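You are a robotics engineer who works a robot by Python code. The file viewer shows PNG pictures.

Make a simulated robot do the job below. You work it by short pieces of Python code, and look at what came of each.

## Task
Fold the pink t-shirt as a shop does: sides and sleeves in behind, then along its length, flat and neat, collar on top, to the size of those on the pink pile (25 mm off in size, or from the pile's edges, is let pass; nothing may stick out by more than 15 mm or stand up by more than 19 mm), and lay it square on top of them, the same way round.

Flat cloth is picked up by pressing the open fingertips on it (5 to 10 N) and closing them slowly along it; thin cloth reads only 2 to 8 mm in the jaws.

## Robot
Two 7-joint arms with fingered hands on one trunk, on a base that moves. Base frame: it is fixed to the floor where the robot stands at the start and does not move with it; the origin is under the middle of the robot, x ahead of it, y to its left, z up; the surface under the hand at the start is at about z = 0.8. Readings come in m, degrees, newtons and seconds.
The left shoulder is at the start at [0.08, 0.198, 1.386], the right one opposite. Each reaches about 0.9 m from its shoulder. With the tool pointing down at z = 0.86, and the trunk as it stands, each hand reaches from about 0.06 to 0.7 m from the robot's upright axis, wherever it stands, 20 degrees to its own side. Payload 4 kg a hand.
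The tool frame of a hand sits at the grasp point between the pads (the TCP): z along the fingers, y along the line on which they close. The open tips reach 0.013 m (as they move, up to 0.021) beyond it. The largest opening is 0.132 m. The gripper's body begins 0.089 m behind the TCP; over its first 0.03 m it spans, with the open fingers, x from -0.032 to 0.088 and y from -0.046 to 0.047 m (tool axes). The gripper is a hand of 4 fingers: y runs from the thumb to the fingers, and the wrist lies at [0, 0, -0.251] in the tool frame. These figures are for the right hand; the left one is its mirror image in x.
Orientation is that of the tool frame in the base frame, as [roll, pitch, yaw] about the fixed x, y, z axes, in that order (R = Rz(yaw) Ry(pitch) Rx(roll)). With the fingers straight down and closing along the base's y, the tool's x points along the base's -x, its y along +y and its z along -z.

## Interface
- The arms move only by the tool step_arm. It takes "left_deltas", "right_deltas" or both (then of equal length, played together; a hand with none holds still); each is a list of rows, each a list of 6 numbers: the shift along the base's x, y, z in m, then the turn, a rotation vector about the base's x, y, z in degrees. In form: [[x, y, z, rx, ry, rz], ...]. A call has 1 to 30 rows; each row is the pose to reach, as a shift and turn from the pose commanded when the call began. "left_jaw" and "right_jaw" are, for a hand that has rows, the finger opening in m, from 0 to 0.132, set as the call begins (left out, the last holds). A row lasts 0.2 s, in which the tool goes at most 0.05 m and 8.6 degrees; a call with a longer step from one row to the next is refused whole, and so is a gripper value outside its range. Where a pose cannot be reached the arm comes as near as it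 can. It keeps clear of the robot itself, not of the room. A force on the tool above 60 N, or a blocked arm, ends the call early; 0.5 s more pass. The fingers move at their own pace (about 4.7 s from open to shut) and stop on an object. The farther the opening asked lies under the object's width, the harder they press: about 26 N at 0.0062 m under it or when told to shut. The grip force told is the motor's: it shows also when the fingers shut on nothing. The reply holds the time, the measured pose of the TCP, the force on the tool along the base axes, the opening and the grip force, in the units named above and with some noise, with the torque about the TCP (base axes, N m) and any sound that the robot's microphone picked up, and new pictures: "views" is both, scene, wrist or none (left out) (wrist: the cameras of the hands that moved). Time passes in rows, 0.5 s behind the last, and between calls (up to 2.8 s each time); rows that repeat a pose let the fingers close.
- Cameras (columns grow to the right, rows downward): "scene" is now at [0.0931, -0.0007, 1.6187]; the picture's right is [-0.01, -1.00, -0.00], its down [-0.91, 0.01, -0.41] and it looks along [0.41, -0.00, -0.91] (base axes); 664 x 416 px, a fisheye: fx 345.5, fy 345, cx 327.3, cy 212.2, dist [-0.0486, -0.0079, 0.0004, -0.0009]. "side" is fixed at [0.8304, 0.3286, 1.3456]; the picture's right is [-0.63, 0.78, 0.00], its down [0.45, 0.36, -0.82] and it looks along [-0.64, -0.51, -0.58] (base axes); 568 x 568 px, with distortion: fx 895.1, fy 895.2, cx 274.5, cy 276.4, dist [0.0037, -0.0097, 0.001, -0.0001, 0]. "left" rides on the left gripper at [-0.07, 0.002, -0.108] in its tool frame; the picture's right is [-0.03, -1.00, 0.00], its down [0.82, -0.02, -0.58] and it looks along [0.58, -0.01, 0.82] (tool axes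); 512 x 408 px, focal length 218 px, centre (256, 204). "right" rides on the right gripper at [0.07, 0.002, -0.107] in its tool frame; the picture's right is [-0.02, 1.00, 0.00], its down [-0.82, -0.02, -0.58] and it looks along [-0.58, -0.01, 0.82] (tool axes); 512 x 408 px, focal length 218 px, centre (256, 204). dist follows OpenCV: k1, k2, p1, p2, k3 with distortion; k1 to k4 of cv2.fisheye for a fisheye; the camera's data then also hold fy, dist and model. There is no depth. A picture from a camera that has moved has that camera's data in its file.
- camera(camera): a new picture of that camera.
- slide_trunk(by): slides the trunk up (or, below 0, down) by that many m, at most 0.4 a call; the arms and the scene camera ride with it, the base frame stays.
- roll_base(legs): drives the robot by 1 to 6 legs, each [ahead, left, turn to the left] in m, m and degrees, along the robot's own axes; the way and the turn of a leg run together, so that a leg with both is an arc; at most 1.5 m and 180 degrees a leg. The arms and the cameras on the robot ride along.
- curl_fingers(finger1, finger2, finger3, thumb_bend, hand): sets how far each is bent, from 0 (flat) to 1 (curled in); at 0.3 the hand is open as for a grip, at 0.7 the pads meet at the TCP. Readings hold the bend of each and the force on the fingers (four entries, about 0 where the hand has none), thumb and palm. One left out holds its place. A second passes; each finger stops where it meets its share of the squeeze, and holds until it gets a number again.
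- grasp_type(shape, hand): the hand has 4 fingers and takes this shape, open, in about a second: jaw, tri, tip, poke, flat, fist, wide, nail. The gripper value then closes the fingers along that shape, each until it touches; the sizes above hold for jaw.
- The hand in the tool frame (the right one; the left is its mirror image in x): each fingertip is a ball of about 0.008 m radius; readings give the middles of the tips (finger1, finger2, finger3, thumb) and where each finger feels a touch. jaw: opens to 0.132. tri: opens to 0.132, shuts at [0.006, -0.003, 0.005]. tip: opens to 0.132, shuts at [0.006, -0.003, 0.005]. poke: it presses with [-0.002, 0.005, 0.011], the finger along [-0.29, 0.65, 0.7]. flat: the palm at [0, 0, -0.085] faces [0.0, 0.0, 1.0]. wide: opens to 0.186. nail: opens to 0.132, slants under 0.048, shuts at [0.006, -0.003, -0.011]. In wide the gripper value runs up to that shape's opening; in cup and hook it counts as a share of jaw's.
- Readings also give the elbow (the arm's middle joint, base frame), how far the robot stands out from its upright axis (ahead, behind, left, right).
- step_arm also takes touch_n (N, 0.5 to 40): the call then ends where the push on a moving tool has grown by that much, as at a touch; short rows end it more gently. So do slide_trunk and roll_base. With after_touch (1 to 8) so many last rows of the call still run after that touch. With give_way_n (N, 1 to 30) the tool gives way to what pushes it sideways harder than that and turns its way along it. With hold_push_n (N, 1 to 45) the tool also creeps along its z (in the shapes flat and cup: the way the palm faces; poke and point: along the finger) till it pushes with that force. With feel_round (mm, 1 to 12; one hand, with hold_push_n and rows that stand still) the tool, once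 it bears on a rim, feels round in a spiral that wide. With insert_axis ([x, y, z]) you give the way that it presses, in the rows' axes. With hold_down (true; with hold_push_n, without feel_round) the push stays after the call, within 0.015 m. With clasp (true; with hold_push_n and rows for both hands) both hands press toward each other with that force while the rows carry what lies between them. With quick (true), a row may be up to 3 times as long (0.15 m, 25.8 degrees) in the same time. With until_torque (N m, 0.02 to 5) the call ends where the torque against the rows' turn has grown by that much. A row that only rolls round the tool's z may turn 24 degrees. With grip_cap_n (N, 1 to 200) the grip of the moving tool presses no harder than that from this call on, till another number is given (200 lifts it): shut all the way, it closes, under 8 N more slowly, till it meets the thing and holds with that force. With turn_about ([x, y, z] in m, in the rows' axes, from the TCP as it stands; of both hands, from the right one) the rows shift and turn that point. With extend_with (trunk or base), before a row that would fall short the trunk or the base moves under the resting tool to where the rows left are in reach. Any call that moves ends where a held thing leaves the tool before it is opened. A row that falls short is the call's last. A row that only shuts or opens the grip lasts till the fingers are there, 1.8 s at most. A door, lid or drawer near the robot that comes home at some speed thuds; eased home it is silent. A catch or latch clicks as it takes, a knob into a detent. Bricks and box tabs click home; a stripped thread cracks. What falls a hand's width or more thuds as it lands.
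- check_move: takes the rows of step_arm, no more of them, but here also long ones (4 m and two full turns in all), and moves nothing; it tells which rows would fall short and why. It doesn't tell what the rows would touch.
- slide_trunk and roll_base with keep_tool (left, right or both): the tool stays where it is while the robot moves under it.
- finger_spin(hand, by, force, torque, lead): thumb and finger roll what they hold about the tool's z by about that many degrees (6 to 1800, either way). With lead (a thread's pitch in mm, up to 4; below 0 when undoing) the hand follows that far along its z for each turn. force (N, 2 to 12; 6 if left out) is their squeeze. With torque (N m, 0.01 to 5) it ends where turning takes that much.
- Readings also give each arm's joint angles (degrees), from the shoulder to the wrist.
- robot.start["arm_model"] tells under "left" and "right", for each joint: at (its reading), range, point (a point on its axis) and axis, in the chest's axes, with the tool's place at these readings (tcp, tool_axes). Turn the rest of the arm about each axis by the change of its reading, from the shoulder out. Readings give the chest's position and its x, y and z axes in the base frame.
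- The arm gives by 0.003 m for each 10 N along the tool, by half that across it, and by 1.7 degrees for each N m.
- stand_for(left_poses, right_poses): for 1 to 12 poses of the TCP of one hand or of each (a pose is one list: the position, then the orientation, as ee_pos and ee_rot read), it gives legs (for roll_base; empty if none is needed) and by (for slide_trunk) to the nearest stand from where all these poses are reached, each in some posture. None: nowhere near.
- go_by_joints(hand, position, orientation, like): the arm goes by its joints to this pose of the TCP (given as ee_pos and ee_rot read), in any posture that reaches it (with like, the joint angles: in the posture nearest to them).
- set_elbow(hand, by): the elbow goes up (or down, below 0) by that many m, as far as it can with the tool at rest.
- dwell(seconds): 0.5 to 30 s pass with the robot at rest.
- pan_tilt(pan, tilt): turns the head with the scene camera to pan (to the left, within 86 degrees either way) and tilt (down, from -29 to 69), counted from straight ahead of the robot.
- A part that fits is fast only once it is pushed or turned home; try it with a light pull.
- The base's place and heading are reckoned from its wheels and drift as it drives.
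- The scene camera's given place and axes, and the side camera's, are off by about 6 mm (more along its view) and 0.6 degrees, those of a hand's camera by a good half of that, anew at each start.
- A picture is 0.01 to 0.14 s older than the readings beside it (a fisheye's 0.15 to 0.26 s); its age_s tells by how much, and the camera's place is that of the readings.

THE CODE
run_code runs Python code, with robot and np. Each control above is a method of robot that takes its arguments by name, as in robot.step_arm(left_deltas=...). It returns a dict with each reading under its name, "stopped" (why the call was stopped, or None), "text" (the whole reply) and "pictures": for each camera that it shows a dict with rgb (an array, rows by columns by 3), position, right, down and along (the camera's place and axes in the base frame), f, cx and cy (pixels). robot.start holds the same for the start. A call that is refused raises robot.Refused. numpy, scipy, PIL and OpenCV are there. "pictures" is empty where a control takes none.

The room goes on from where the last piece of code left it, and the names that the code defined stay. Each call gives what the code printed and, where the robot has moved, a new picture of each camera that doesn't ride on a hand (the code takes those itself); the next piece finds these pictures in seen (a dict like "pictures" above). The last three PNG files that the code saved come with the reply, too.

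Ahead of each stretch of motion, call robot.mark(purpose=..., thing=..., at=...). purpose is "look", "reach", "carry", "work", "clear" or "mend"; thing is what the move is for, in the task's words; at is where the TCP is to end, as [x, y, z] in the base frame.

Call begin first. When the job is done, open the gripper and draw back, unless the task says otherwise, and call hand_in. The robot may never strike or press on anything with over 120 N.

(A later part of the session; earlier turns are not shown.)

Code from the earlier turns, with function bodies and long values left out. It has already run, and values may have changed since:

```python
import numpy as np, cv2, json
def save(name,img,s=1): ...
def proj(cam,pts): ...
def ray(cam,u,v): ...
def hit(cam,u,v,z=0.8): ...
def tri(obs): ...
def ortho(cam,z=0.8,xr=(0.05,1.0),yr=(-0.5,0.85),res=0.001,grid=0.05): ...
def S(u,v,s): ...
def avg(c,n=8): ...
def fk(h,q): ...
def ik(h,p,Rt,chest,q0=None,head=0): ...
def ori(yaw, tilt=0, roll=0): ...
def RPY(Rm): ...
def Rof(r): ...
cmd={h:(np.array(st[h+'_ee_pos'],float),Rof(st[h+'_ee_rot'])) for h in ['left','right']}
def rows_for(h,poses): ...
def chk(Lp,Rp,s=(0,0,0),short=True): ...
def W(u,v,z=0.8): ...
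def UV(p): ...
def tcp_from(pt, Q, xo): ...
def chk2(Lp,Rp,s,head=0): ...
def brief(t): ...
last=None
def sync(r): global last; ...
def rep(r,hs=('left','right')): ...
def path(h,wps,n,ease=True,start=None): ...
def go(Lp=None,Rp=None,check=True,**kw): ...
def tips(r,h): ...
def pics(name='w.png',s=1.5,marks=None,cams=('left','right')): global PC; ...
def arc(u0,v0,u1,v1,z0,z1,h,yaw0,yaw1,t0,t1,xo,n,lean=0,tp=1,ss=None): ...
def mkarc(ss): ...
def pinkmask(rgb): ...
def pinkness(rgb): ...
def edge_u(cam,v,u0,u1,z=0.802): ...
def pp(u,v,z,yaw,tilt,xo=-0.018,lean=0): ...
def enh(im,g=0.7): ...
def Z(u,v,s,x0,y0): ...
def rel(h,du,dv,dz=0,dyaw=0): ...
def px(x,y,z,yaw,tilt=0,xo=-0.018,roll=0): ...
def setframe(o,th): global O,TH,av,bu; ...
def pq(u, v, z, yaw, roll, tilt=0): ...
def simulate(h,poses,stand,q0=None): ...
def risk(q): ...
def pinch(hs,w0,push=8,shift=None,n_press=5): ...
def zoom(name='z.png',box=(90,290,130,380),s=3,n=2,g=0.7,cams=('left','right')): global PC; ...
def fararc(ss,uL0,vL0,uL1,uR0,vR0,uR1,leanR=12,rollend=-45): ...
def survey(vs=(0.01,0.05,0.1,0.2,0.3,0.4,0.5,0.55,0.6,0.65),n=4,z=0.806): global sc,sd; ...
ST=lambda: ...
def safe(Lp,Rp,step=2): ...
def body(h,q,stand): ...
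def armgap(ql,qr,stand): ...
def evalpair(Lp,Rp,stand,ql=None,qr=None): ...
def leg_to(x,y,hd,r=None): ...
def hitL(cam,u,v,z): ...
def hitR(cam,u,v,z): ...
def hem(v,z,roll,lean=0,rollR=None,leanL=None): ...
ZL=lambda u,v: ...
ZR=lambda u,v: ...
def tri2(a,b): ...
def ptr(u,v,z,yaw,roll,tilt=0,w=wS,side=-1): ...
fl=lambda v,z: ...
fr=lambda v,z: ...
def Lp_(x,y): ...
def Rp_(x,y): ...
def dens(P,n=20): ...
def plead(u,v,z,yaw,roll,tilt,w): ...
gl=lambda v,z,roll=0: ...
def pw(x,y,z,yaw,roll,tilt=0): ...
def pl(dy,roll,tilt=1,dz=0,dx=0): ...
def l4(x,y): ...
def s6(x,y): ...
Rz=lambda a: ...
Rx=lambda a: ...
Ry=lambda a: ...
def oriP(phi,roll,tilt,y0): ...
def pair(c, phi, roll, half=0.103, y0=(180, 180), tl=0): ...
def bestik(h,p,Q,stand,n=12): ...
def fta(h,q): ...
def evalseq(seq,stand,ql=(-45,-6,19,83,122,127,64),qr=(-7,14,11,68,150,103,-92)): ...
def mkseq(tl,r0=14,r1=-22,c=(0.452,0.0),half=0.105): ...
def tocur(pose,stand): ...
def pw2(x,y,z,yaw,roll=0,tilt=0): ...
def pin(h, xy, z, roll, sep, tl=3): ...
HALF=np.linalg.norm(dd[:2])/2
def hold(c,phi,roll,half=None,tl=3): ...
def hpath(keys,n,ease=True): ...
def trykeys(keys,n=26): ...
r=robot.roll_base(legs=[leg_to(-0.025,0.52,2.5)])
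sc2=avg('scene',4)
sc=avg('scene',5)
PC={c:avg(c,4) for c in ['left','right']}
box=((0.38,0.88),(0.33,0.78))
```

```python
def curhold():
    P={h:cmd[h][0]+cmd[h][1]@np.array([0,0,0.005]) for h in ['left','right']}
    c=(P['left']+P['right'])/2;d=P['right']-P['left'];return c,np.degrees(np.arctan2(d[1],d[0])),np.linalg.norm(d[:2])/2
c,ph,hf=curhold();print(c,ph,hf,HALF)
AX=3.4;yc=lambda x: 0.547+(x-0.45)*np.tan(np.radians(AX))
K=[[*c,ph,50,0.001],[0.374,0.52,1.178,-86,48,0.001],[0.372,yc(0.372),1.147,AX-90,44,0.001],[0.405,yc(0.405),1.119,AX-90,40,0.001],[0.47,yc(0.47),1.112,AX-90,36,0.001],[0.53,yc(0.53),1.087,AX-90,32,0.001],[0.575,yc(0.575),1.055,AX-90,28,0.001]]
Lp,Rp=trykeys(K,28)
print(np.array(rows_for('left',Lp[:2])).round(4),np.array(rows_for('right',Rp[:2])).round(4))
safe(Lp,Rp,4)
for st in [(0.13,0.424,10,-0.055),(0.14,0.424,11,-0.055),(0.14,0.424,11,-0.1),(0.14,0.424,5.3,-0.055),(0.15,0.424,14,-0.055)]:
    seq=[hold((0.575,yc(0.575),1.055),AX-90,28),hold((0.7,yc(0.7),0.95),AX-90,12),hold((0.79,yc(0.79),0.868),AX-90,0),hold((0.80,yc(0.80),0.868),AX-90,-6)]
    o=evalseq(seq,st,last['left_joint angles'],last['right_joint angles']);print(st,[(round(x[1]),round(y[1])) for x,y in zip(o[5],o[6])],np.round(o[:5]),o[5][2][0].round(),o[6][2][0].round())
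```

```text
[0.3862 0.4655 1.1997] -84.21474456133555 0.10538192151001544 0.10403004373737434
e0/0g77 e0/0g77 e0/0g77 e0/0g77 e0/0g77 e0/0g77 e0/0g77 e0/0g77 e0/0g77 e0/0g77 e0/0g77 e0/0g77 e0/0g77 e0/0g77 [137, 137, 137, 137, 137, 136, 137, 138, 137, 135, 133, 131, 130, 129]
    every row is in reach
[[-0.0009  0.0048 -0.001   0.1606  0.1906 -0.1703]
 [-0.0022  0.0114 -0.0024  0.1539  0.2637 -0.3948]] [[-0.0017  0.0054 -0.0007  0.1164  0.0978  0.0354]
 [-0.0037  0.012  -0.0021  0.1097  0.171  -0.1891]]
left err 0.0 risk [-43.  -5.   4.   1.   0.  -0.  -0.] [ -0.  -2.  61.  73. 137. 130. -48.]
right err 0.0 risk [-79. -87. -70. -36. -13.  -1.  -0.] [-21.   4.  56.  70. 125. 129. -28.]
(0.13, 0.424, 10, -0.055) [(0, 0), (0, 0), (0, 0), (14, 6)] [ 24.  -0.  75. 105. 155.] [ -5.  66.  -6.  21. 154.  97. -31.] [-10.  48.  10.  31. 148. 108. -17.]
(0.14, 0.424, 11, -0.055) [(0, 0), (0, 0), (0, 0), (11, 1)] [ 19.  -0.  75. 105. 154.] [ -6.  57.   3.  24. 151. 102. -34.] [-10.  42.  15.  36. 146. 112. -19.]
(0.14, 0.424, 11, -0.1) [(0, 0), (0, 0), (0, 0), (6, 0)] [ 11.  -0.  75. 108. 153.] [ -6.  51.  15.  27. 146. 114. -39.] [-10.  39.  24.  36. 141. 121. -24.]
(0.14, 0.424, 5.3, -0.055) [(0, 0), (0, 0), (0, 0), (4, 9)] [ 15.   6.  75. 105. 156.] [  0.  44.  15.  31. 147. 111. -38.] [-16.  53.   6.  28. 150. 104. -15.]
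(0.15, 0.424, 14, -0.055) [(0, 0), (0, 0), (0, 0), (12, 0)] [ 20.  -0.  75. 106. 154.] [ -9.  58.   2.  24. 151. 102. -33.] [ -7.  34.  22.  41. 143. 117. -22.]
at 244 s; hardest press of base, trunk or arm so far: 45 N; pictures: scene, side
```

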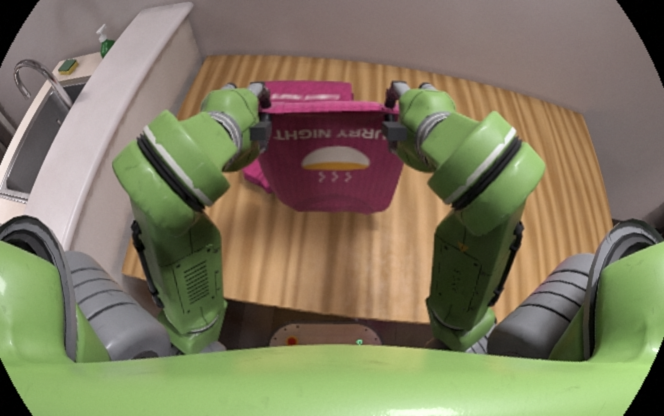

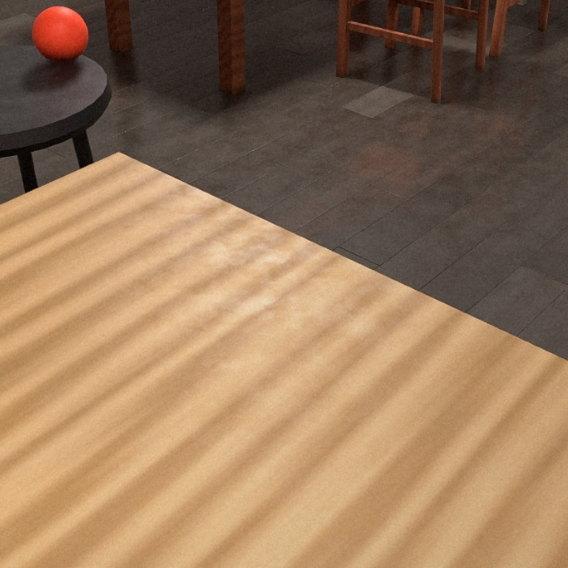

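```python
Lp,Rp,V=hpath(K[:5]+[[0.495,yc(0.495),1.104,AX-90,34,0.001]],20)
robot.mark(purpose='carry',thing='folded pink t-shirt onto the pink pile',at=list(map(float,Lp[-1][0])))
r=go(Lp,Rp)
sc=avg('scene',4);save('a.png',enh(cv2.resize(sc['rgb'][60:260,150:430],None,fx=5,fy=5,interpolation=cv2.INTER_CUBIC),0.7))
pics('w.png',1.5)
```

```text
t 248.3 stopped None base [-0.0225, 0.4238, 5.3] chest [-0.0193, 0.4262, 1.3311]
  left [0.4862, 0.6547, 1.1077] [-145.9, -2.4, -88.3] F [-0.9, 0.9, 1.2] w 0.0 g 25.9 ff [0.0, 0.1, 0.0, 0.1, 0.0, 0.0] q [0.0, -23.1, 74.2, 90.6, 132.2, 137.5, -52.7]
  right [0.499, 0.4446, 1.1079] [-145.8, 2.5, -85.0] F [-1.5, 0.1, -1.7] w 0.0018 g 25.9 ff [0.0, 0.0, 0.1, 0.1, 0.2, 0.1] q [-28.2, -15.3, 70.8, 85.0, 112.7, 138.5, -32.0]
at 249 s; hardest press of base, trunk or arm so far: 45 N; pictures: scene, side, a.png, w.png
```

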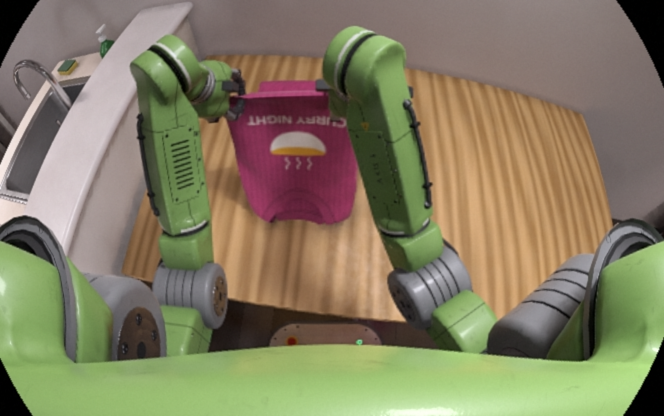

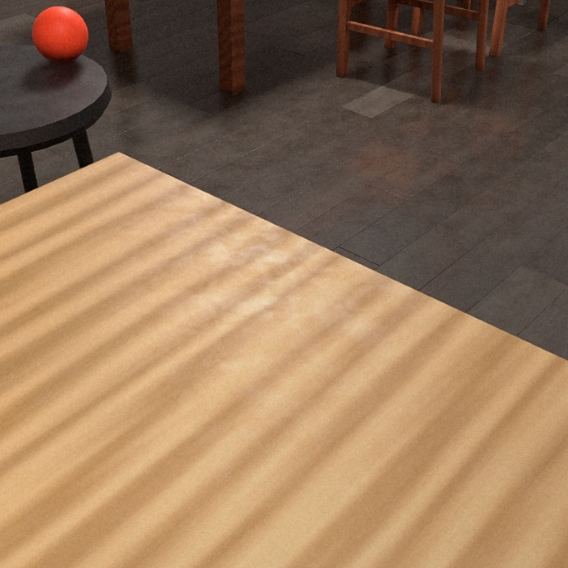

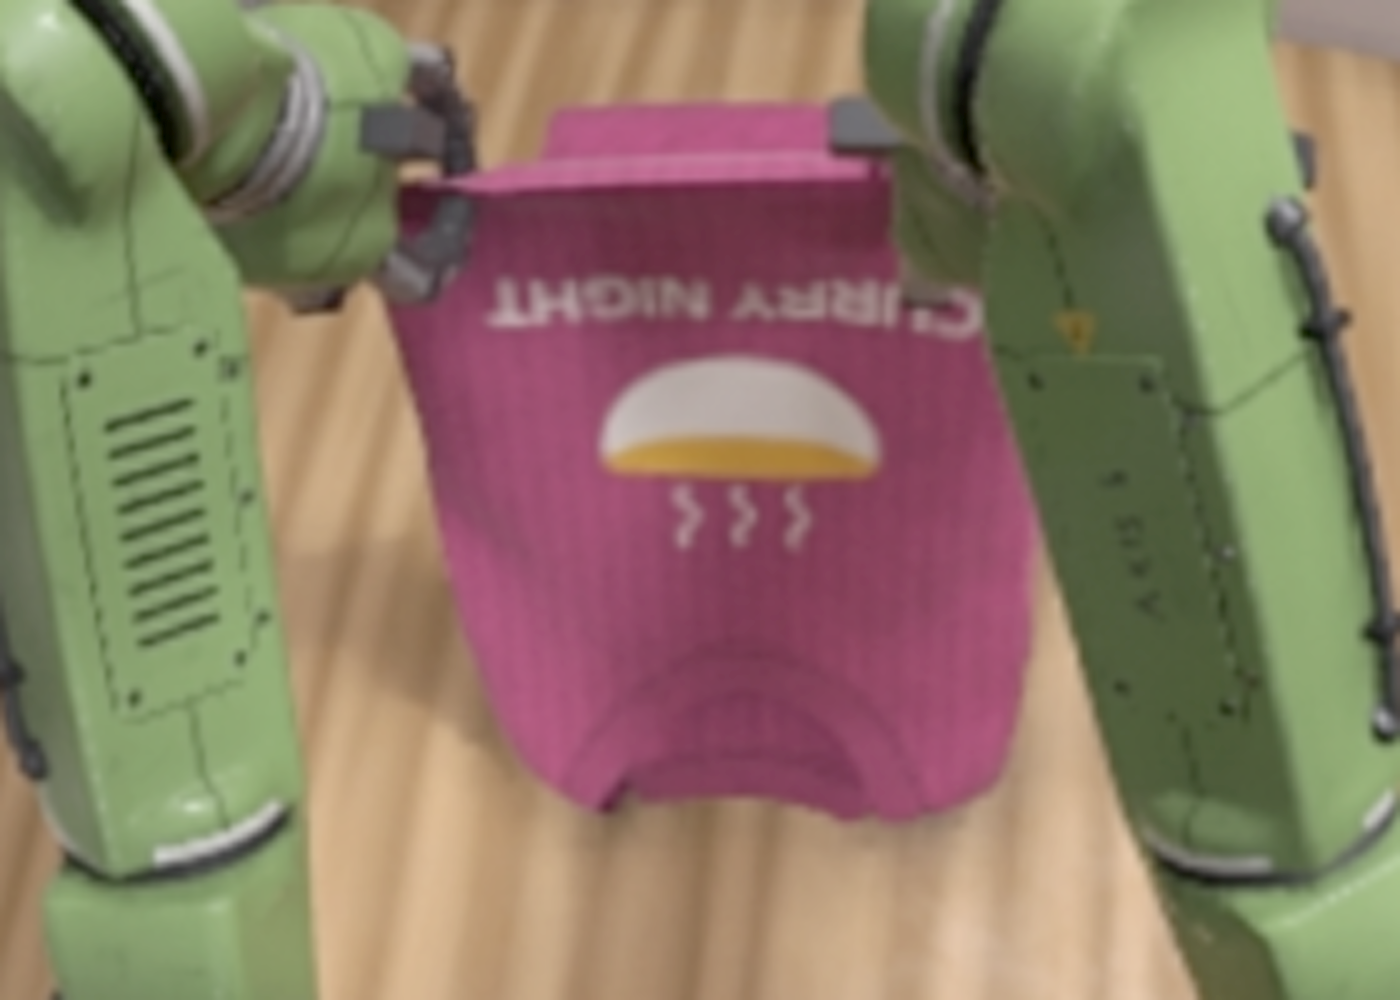

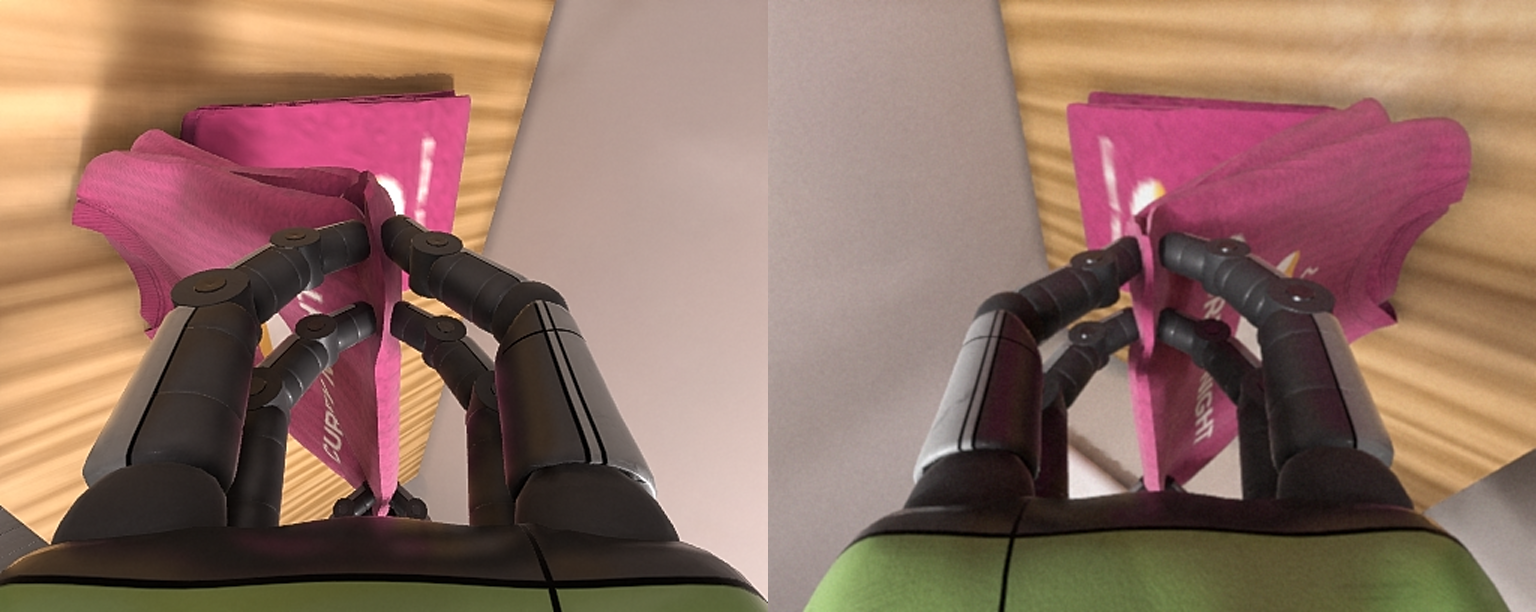

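```python
PC={c:avg(c,4) for c in ['left','right']}
save('b.png',enh(cv2.resize(PC['left']['rgb'][55:240,35:215],None,fx=6,fy=6,interpolation=cv2.INTER_CUBIC),0.7))
save('c.png',enh(cv2.resize(PC['right']['rgb'][50:235,300:480],None,fx=6,fy=6,interpolation=cv2.INTER_CUBIC),0.7))
box=((0.30,0.88),(0.35,0.76))
save('a.png',np.hstack([ortho(PC['left'],0.845,*box,0.0006),ortho(PC['right'],0.845,*box,0.0006)]))
```

```text
at 249 s; hardest press of base, trunk or arm so far: 45 N; pictures: b.png, c.png, a.png
```

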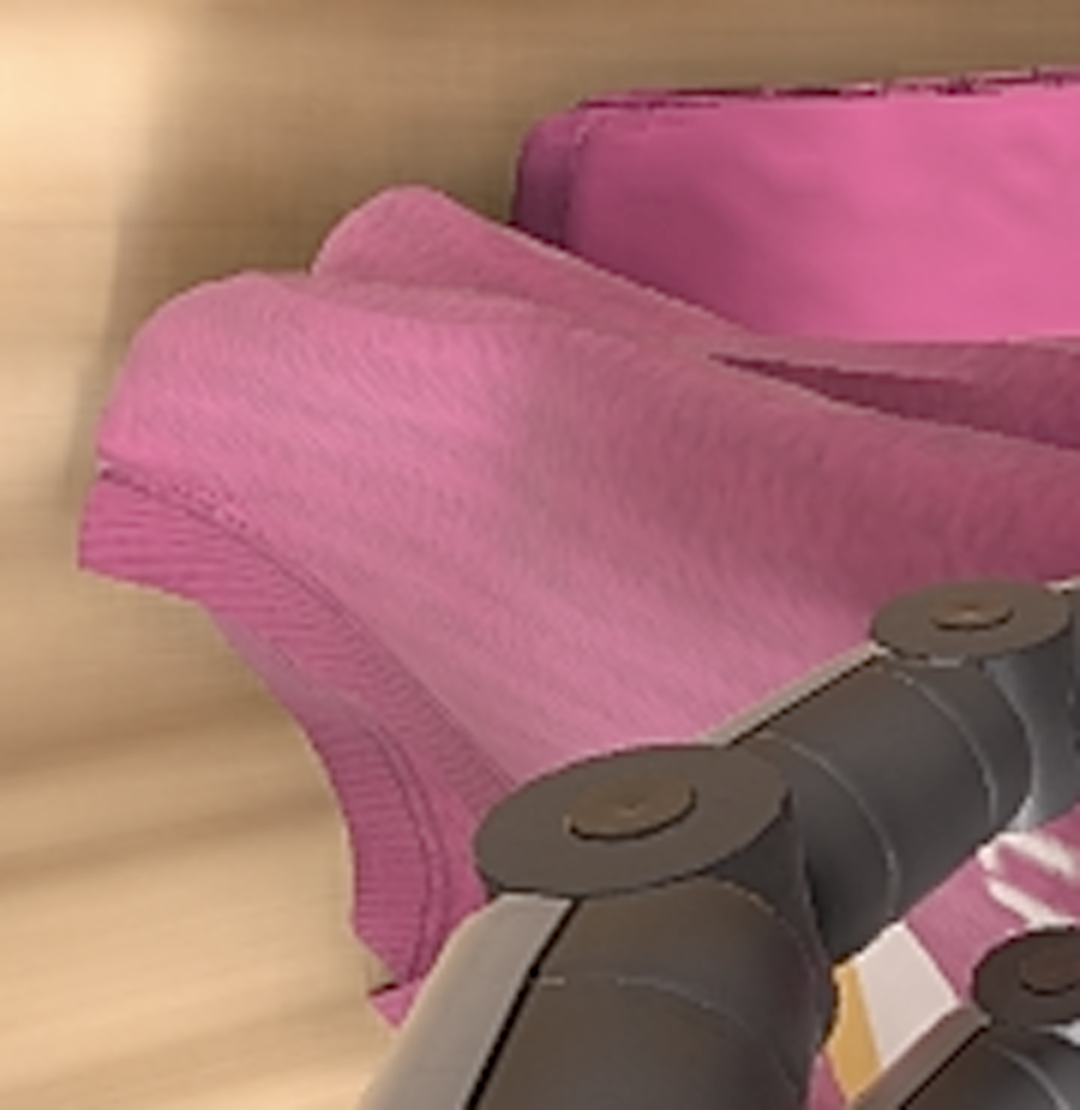

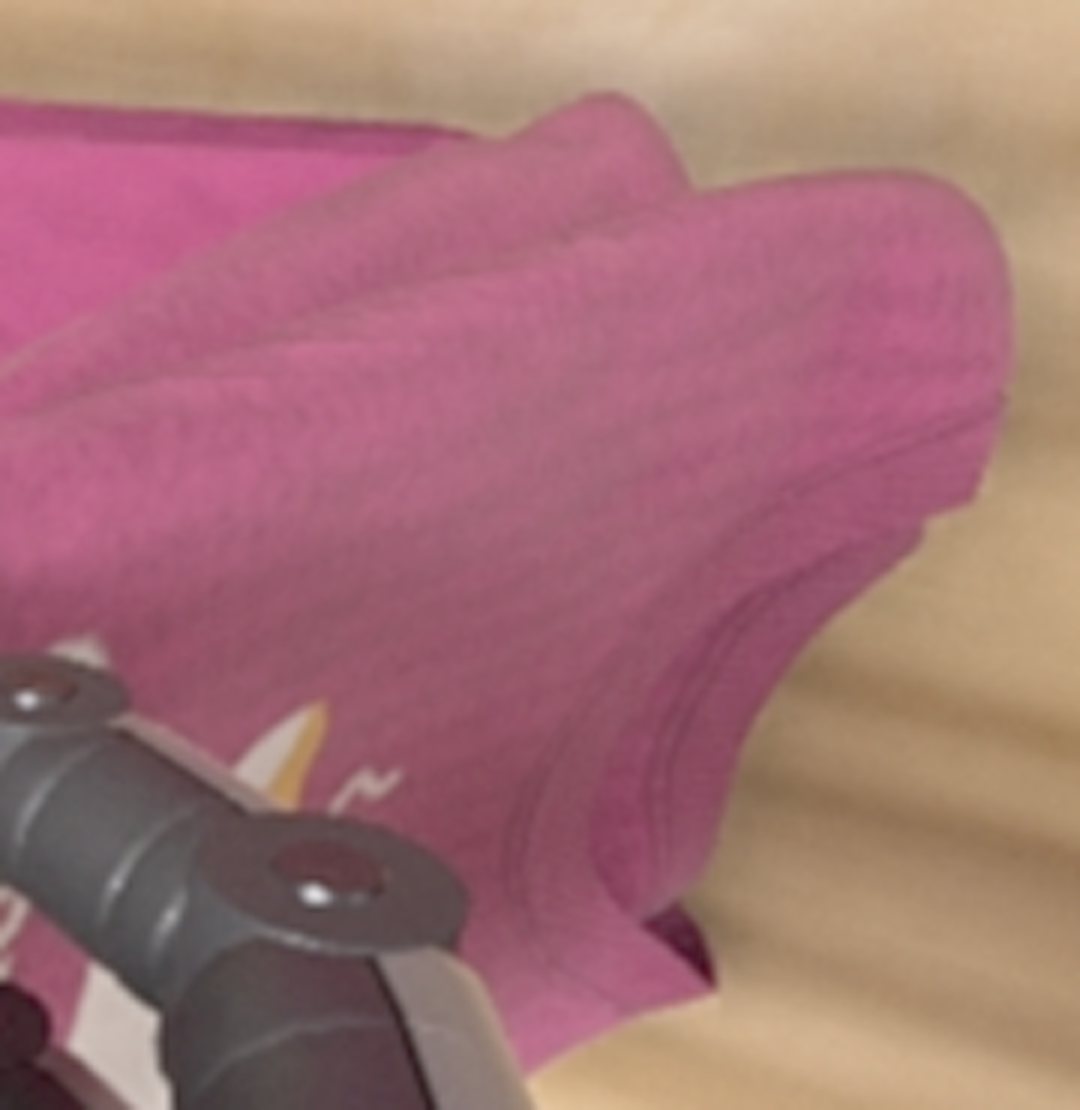

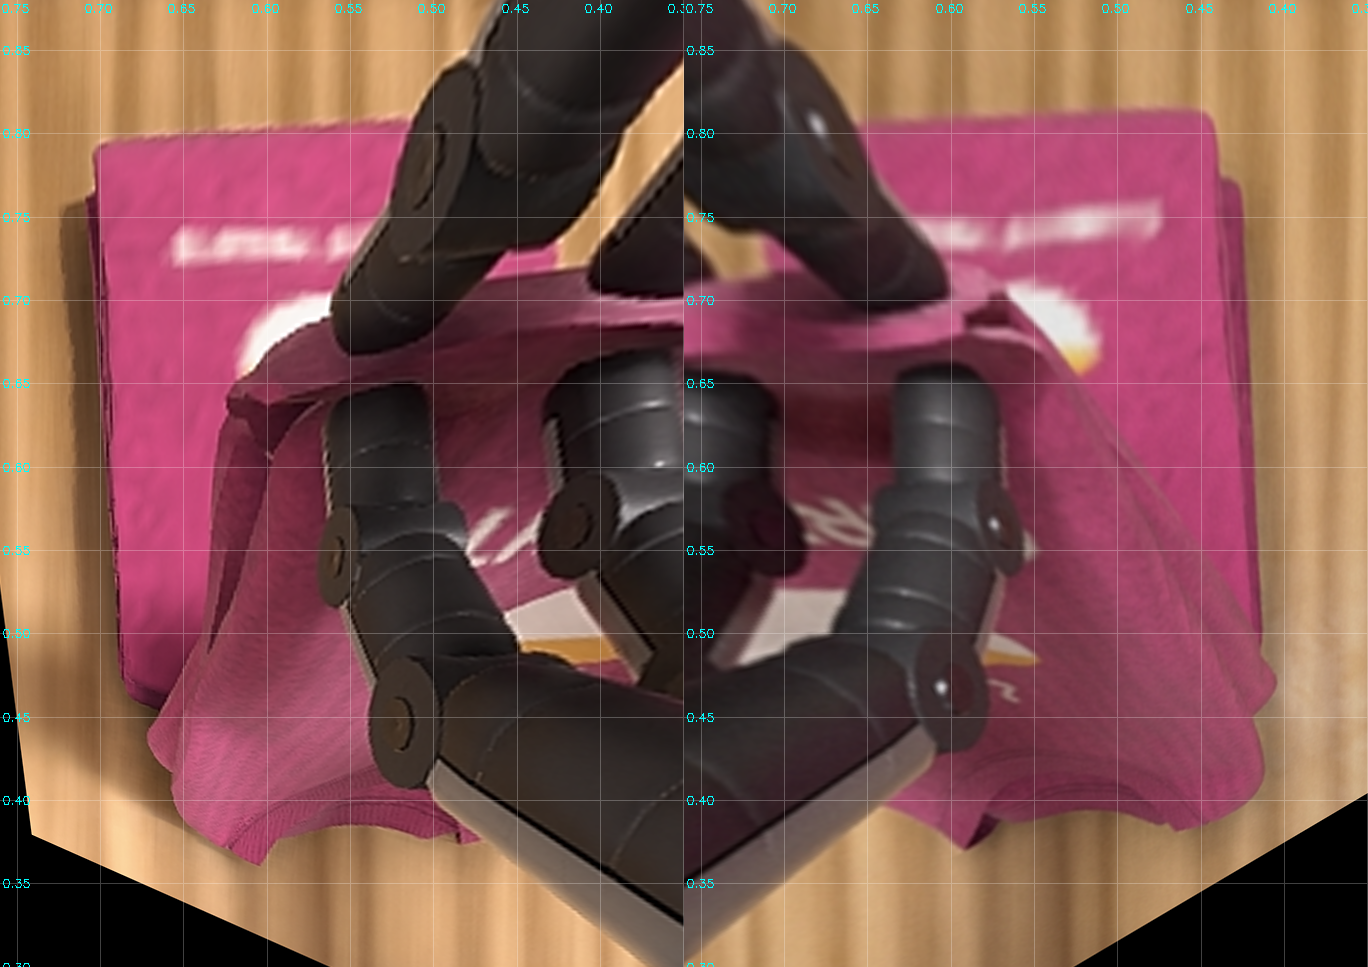

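```python
c,ph,hf=curhold()
Lp,Rp,V=hpath([[*c,AX-90,34,0.001],[0.535,yc(0.535)+0.006,1.084,AX-90,31,0.001],[0.585,yc(0.585)+0.009,1.05,AX-90,27,0.001]],7)
r=go(Lp,Rp)
print(leg_to(0.155,0.424,9.5))
for st in [(0.155,0.424,9.5,-0.055),(0.155,0.424,9.5,-0.1),(0.165,0.424,9,-0.1)]:
    seq=[hold((0.585,yc(0.585)+0.009,1.05),AX-90,27),hold((0.7,yc(0.7),0.95),AX-90,12),hold((0.79,yc(0.79),0.868),AX-90,0),hold((0.80,yc(0.80),0.868),AX-90,-6)]
    o=evalseq(seq,st,last['left_joint angles'],last['right_joint angles']);print(st,[(round(x[1]),round(y[1])) for x,y in zip(o[5],o[6])],np.round(o[:5]),o[5][2][0].round(),o[6][2][0].round())
sc=avg('scene',4);print('table edge',[hit(sc,u,v,0.8).round(3) for u,v in [(240,302),(320,313),(400,321)]])
save('a.png',sc['rgb'],2)
pics('w.png',1.5)
```

```text
t 250.7 stopped None base [-0.0225, 0.4238, 5.3] chest [-0.0185, 0.4263, 1.3311]
  left [0.5764, 0.6694, 1.0541] [-153.1, -2.7, -88.1] F [-0.9, 1.0, -0.6] w 0.0 g 26.0 ff [0.1, 0.1, 0.1, 0.1, 0.0, 0.0] q [0.8, 0.1, 60.7, 68.8, 138.2, 128.9, -48.0]
  right [0.5886, 0.4591, 1.0543] [-153.2, 2.8, -85.3] F [-0.6, -0.7, -1.4] w 0.0018 g 25.7 ff [0.0, 0.0, 0.1, 0.0, 0.1, 0.1] q [-21.5, 6.9, 54.5, 67.5, 126.1, 128.8, -26.7]
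[0.17608681254052533, -0.02266795903472575, 4.2]
(0.155, 0.424, 9.5, -0.055) [(0, 0), (0, 0), (0, 0), (4, 0)] [  6.  -0.  75. 105. 152.] [ -4.  44.  15.  32. 147. 111. -38.] [-12.  38.  19.  37. 145. 114. -19.]
(0.155, 0.424, 9.5, -0.1) [(0, 0), (0, 0), (0, 0), (0, 0)] [  0.  -0.  75. 107. 151.] [ -4.  41.  24.  32. 142. 120. -42.] [-12.  35.  29.  36. 141. 122. -24.]
(0.165, 0.424, 9, -0.1) [(0, 0), (0, 0), (0, 0), (0, 0)] [  0.   1.  75. 108. 151.] [ -4.  36.  28.  34. 140. 123. -44.] [-13.  32.  31.  37. 140. 124. -24.]
table edge [array([0.17 , 0.643, 0.8  ]), array([0.167, 0.46 , 0.8  ]), array([0.162, 0.28 , 0.8  ])]
at 251 s; hardest press of base, trunk or arm so far: 45 N; pictures: scene, side, a.png, w.png
```

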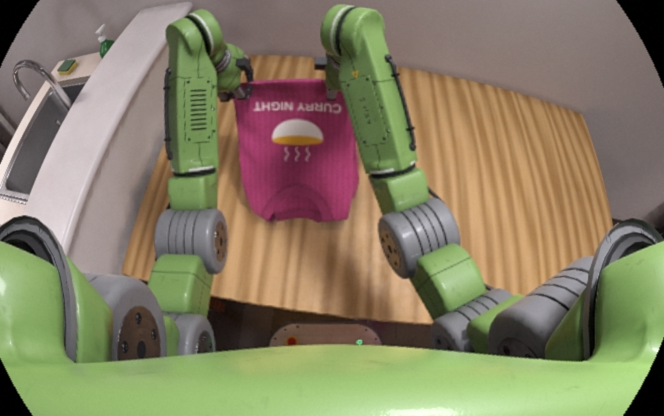

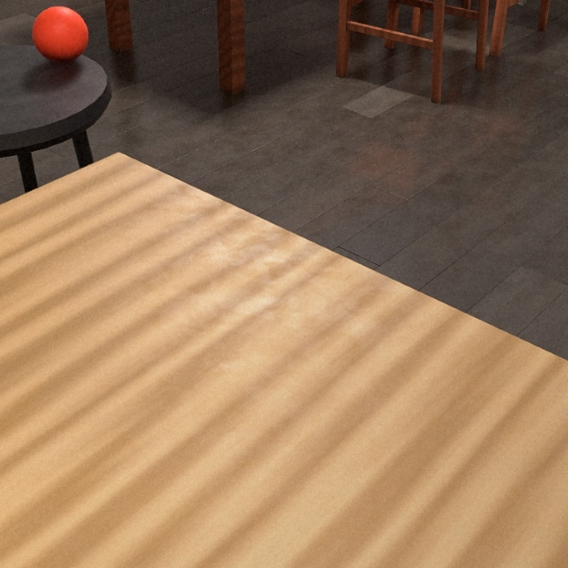

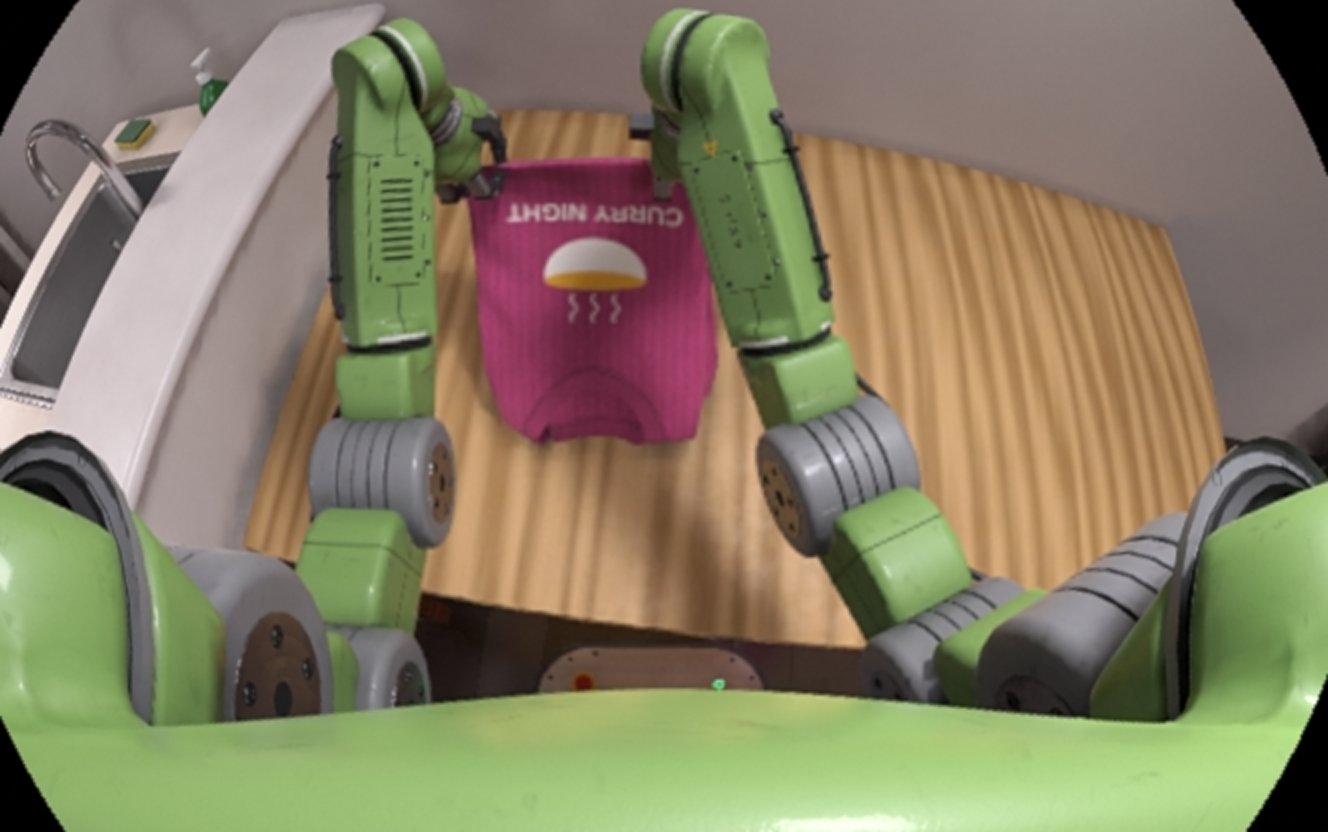

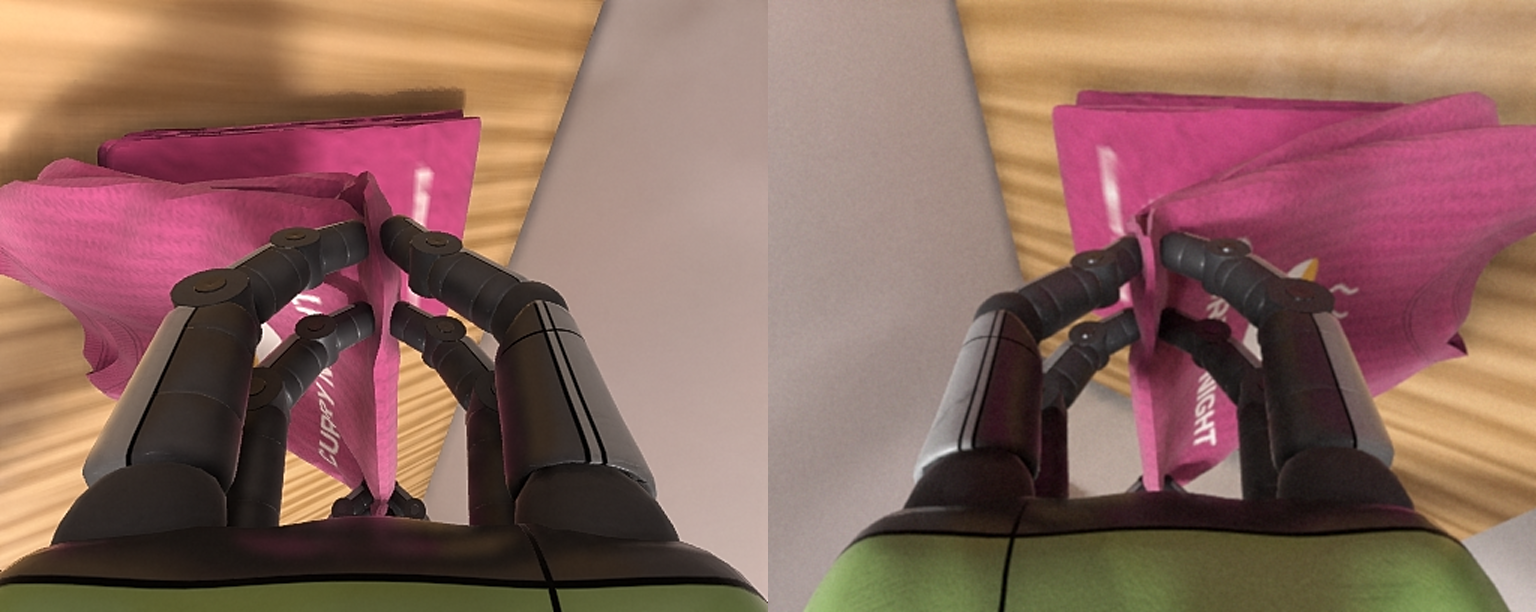

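```python
r=robot.roll_base(legs=[leg_to(0.16,0.42,9)],keep_tool='both');sync(r);rep(r)
print(curhold())
sc=avg('scene',4);PC={c:avg(c,4) for c in ['left','right']}
box=((0.30,0.88),(0.35,0.76))
save('a.png',np.hstack([ortho(PC['left'],0.845,*box,0.0006),ortho(PC['right'],0.845,*box,0.0006)]))
save('b.png',enh(cv2.resize(sc['rgb'][100:330,150:430],None,fx=5,fy=5,interpolation=cv2.INTER_CUBIC),0.7))
```

```text
t 255.4 stopped None base [0.167, 0.4221, 8.9] chest [0.1701, 0.421, 1.3311]
  left [0.5839, 0.6674, 1.0539] [-153.2, -2.9, -88.0] F [-0.2, 0.0, 1.1] w 0.0 g 26.0 ff [0.1, 0.1, 0.0, 0.0, 0.0, 0.0] q [1.4, -39.4, 74.2, 101.3, 131.9, 141.2, -58.8]
  right [0.5966, 0.457, 1.0539] [-153.1, 2.6, -85.1] F [-0.5, -1.4, -0.1] w 0.0018 g 26.2 ff [0.1, 0.0, 0.0, 0.1, 0.0, 0.0] q [-35.1, -32.7, 73.2, 95.2, 105.4, 146.1, -27.9]
(array([0.5925, 0.5623, 1.0494]), np.float64(-86.54345381360687), np.float64(0.10512036386642132))
at 256 s; hardest press of base, trunk or arm so far: 45 N; pictures: scene, side, a.png, b.png
```

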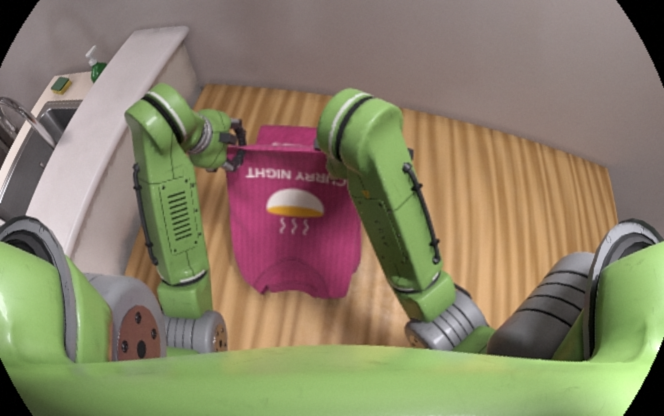

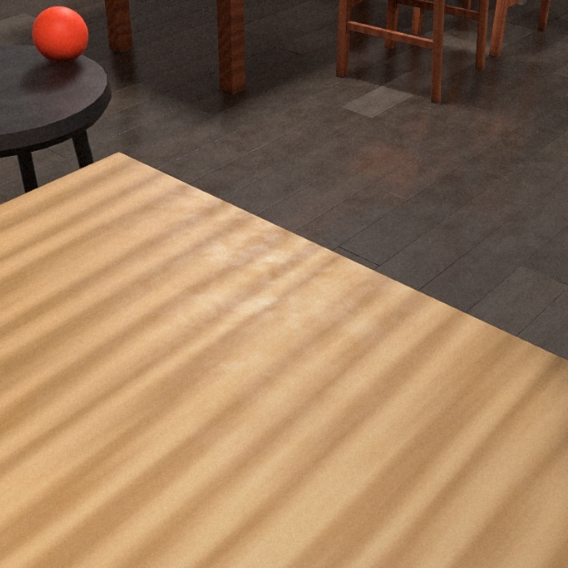

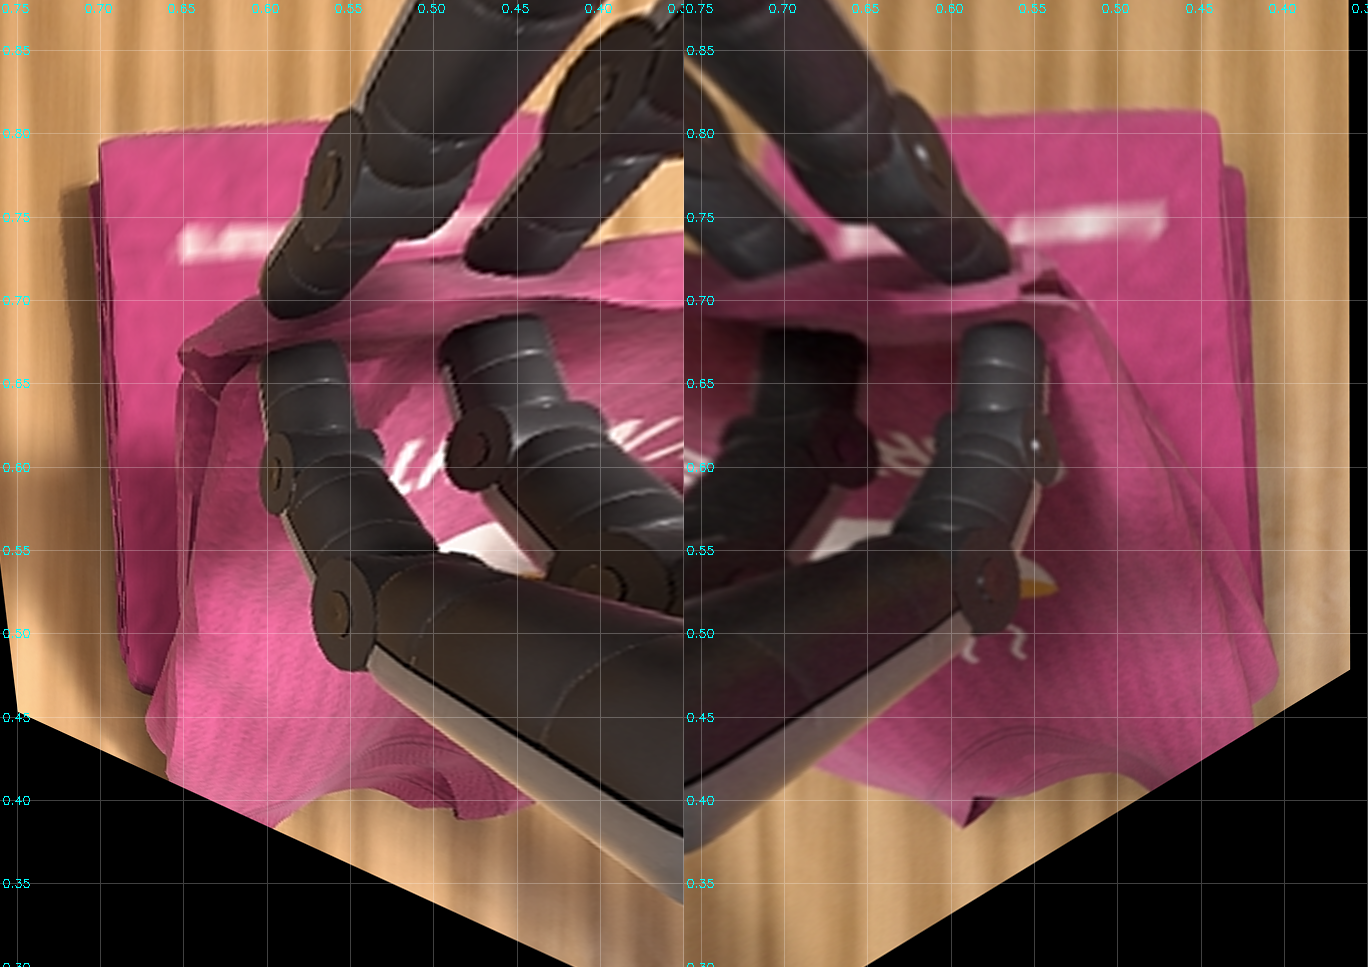

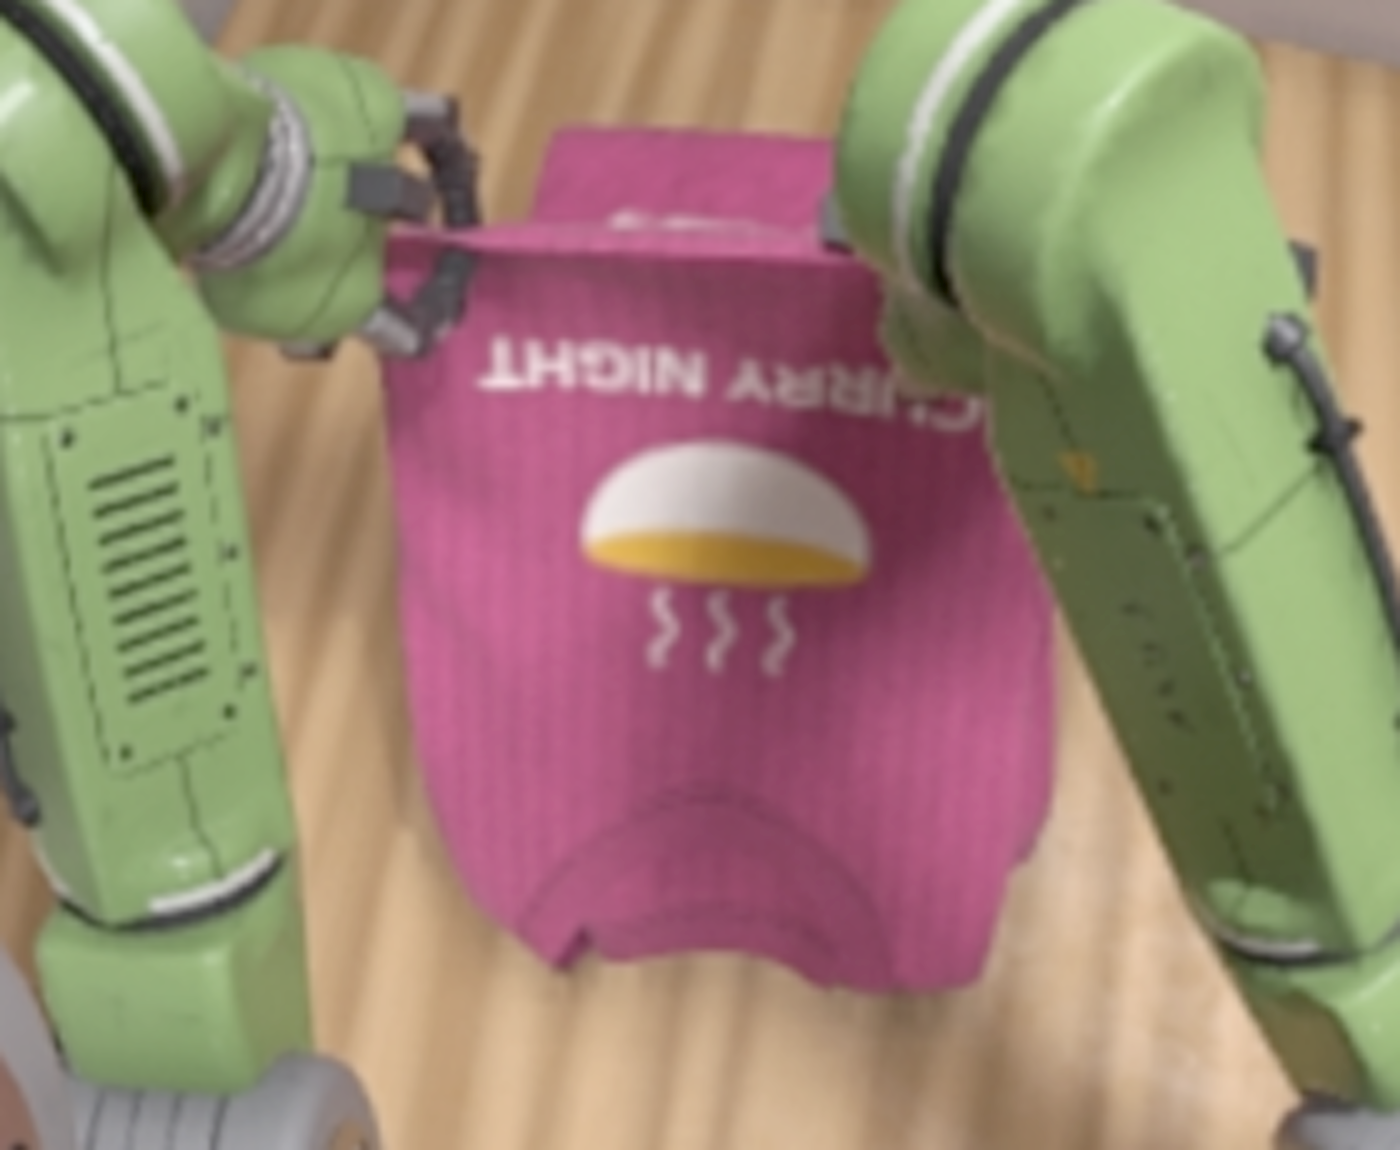

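```python
AX=3.7;yc=lambda x: 0.57+(x-0.80)*np.tan(np.radians(AX))
c,ph,hf=curhold()
K=[[*c,ph,27,0.001],[0.655,yc(0.655)+0.018,1.0,AX-91.8,20,0.001],[0.712,yc(0.712)+0.015,0.945,AX-91.8,12,0.001],[0.745,yc(0.745)+0.008,0.905,AX-91,5,0.001]]
Lp,Rp=trykeys(K,14)
robot.mark(purpose='carry',thing='folded pink t-shirt onto the pink pile',at=list(map(float,Lp[-1][0])))
r=go(Lp,Rp)
sc=avg('scene',4);PC={c:avg(c,4) for c in ['left','right']}
pics('w.png',1.5)
save('a.png',ortho(sc,0.855,(0.36,0.86),(0.35,0.78),0.0005))
```

```text
e0/0g77 e0/0g77 e0/0g77 e0/0g77 e0/0g77 e0/0g77 e0/0g77 [140, 139, 137, 134, 131, 128, 127]
    every row is in reach
t 258.9 stopped None base [0.1668, 0.4221, 8.8] chest [0.171, 0.4217, 1.3311]
  left [0.7386, 0.6793, 0.9104] [-174.7, -3.0, -87.7] F [-0.5, 2.0, 0.3] w 0.0 g 26.6 ff [0.1, 0.0, 0.1, 0.1, 0.0, 0.0] q [-1.9, 12.6, 45.0, 49.2, 138.3, 127.1, -49.0]
  right [0.7482, 0.4695, 0.9101] [-174.8, 3.3, -87.1] F [-1.9, 0.2, -1.7] w 0.0018 g 26.0 ff [0.0, 0.0, 0.0, 0.0, 0.1, 0.0] q [-16.7, 13.4, 39.5, 56.3, 134.4, 129.3, -23.2]
at 259 s; hardest press of base, trunk or arm so far: 45 N; pictures: scene, side, w.png, a.png
```

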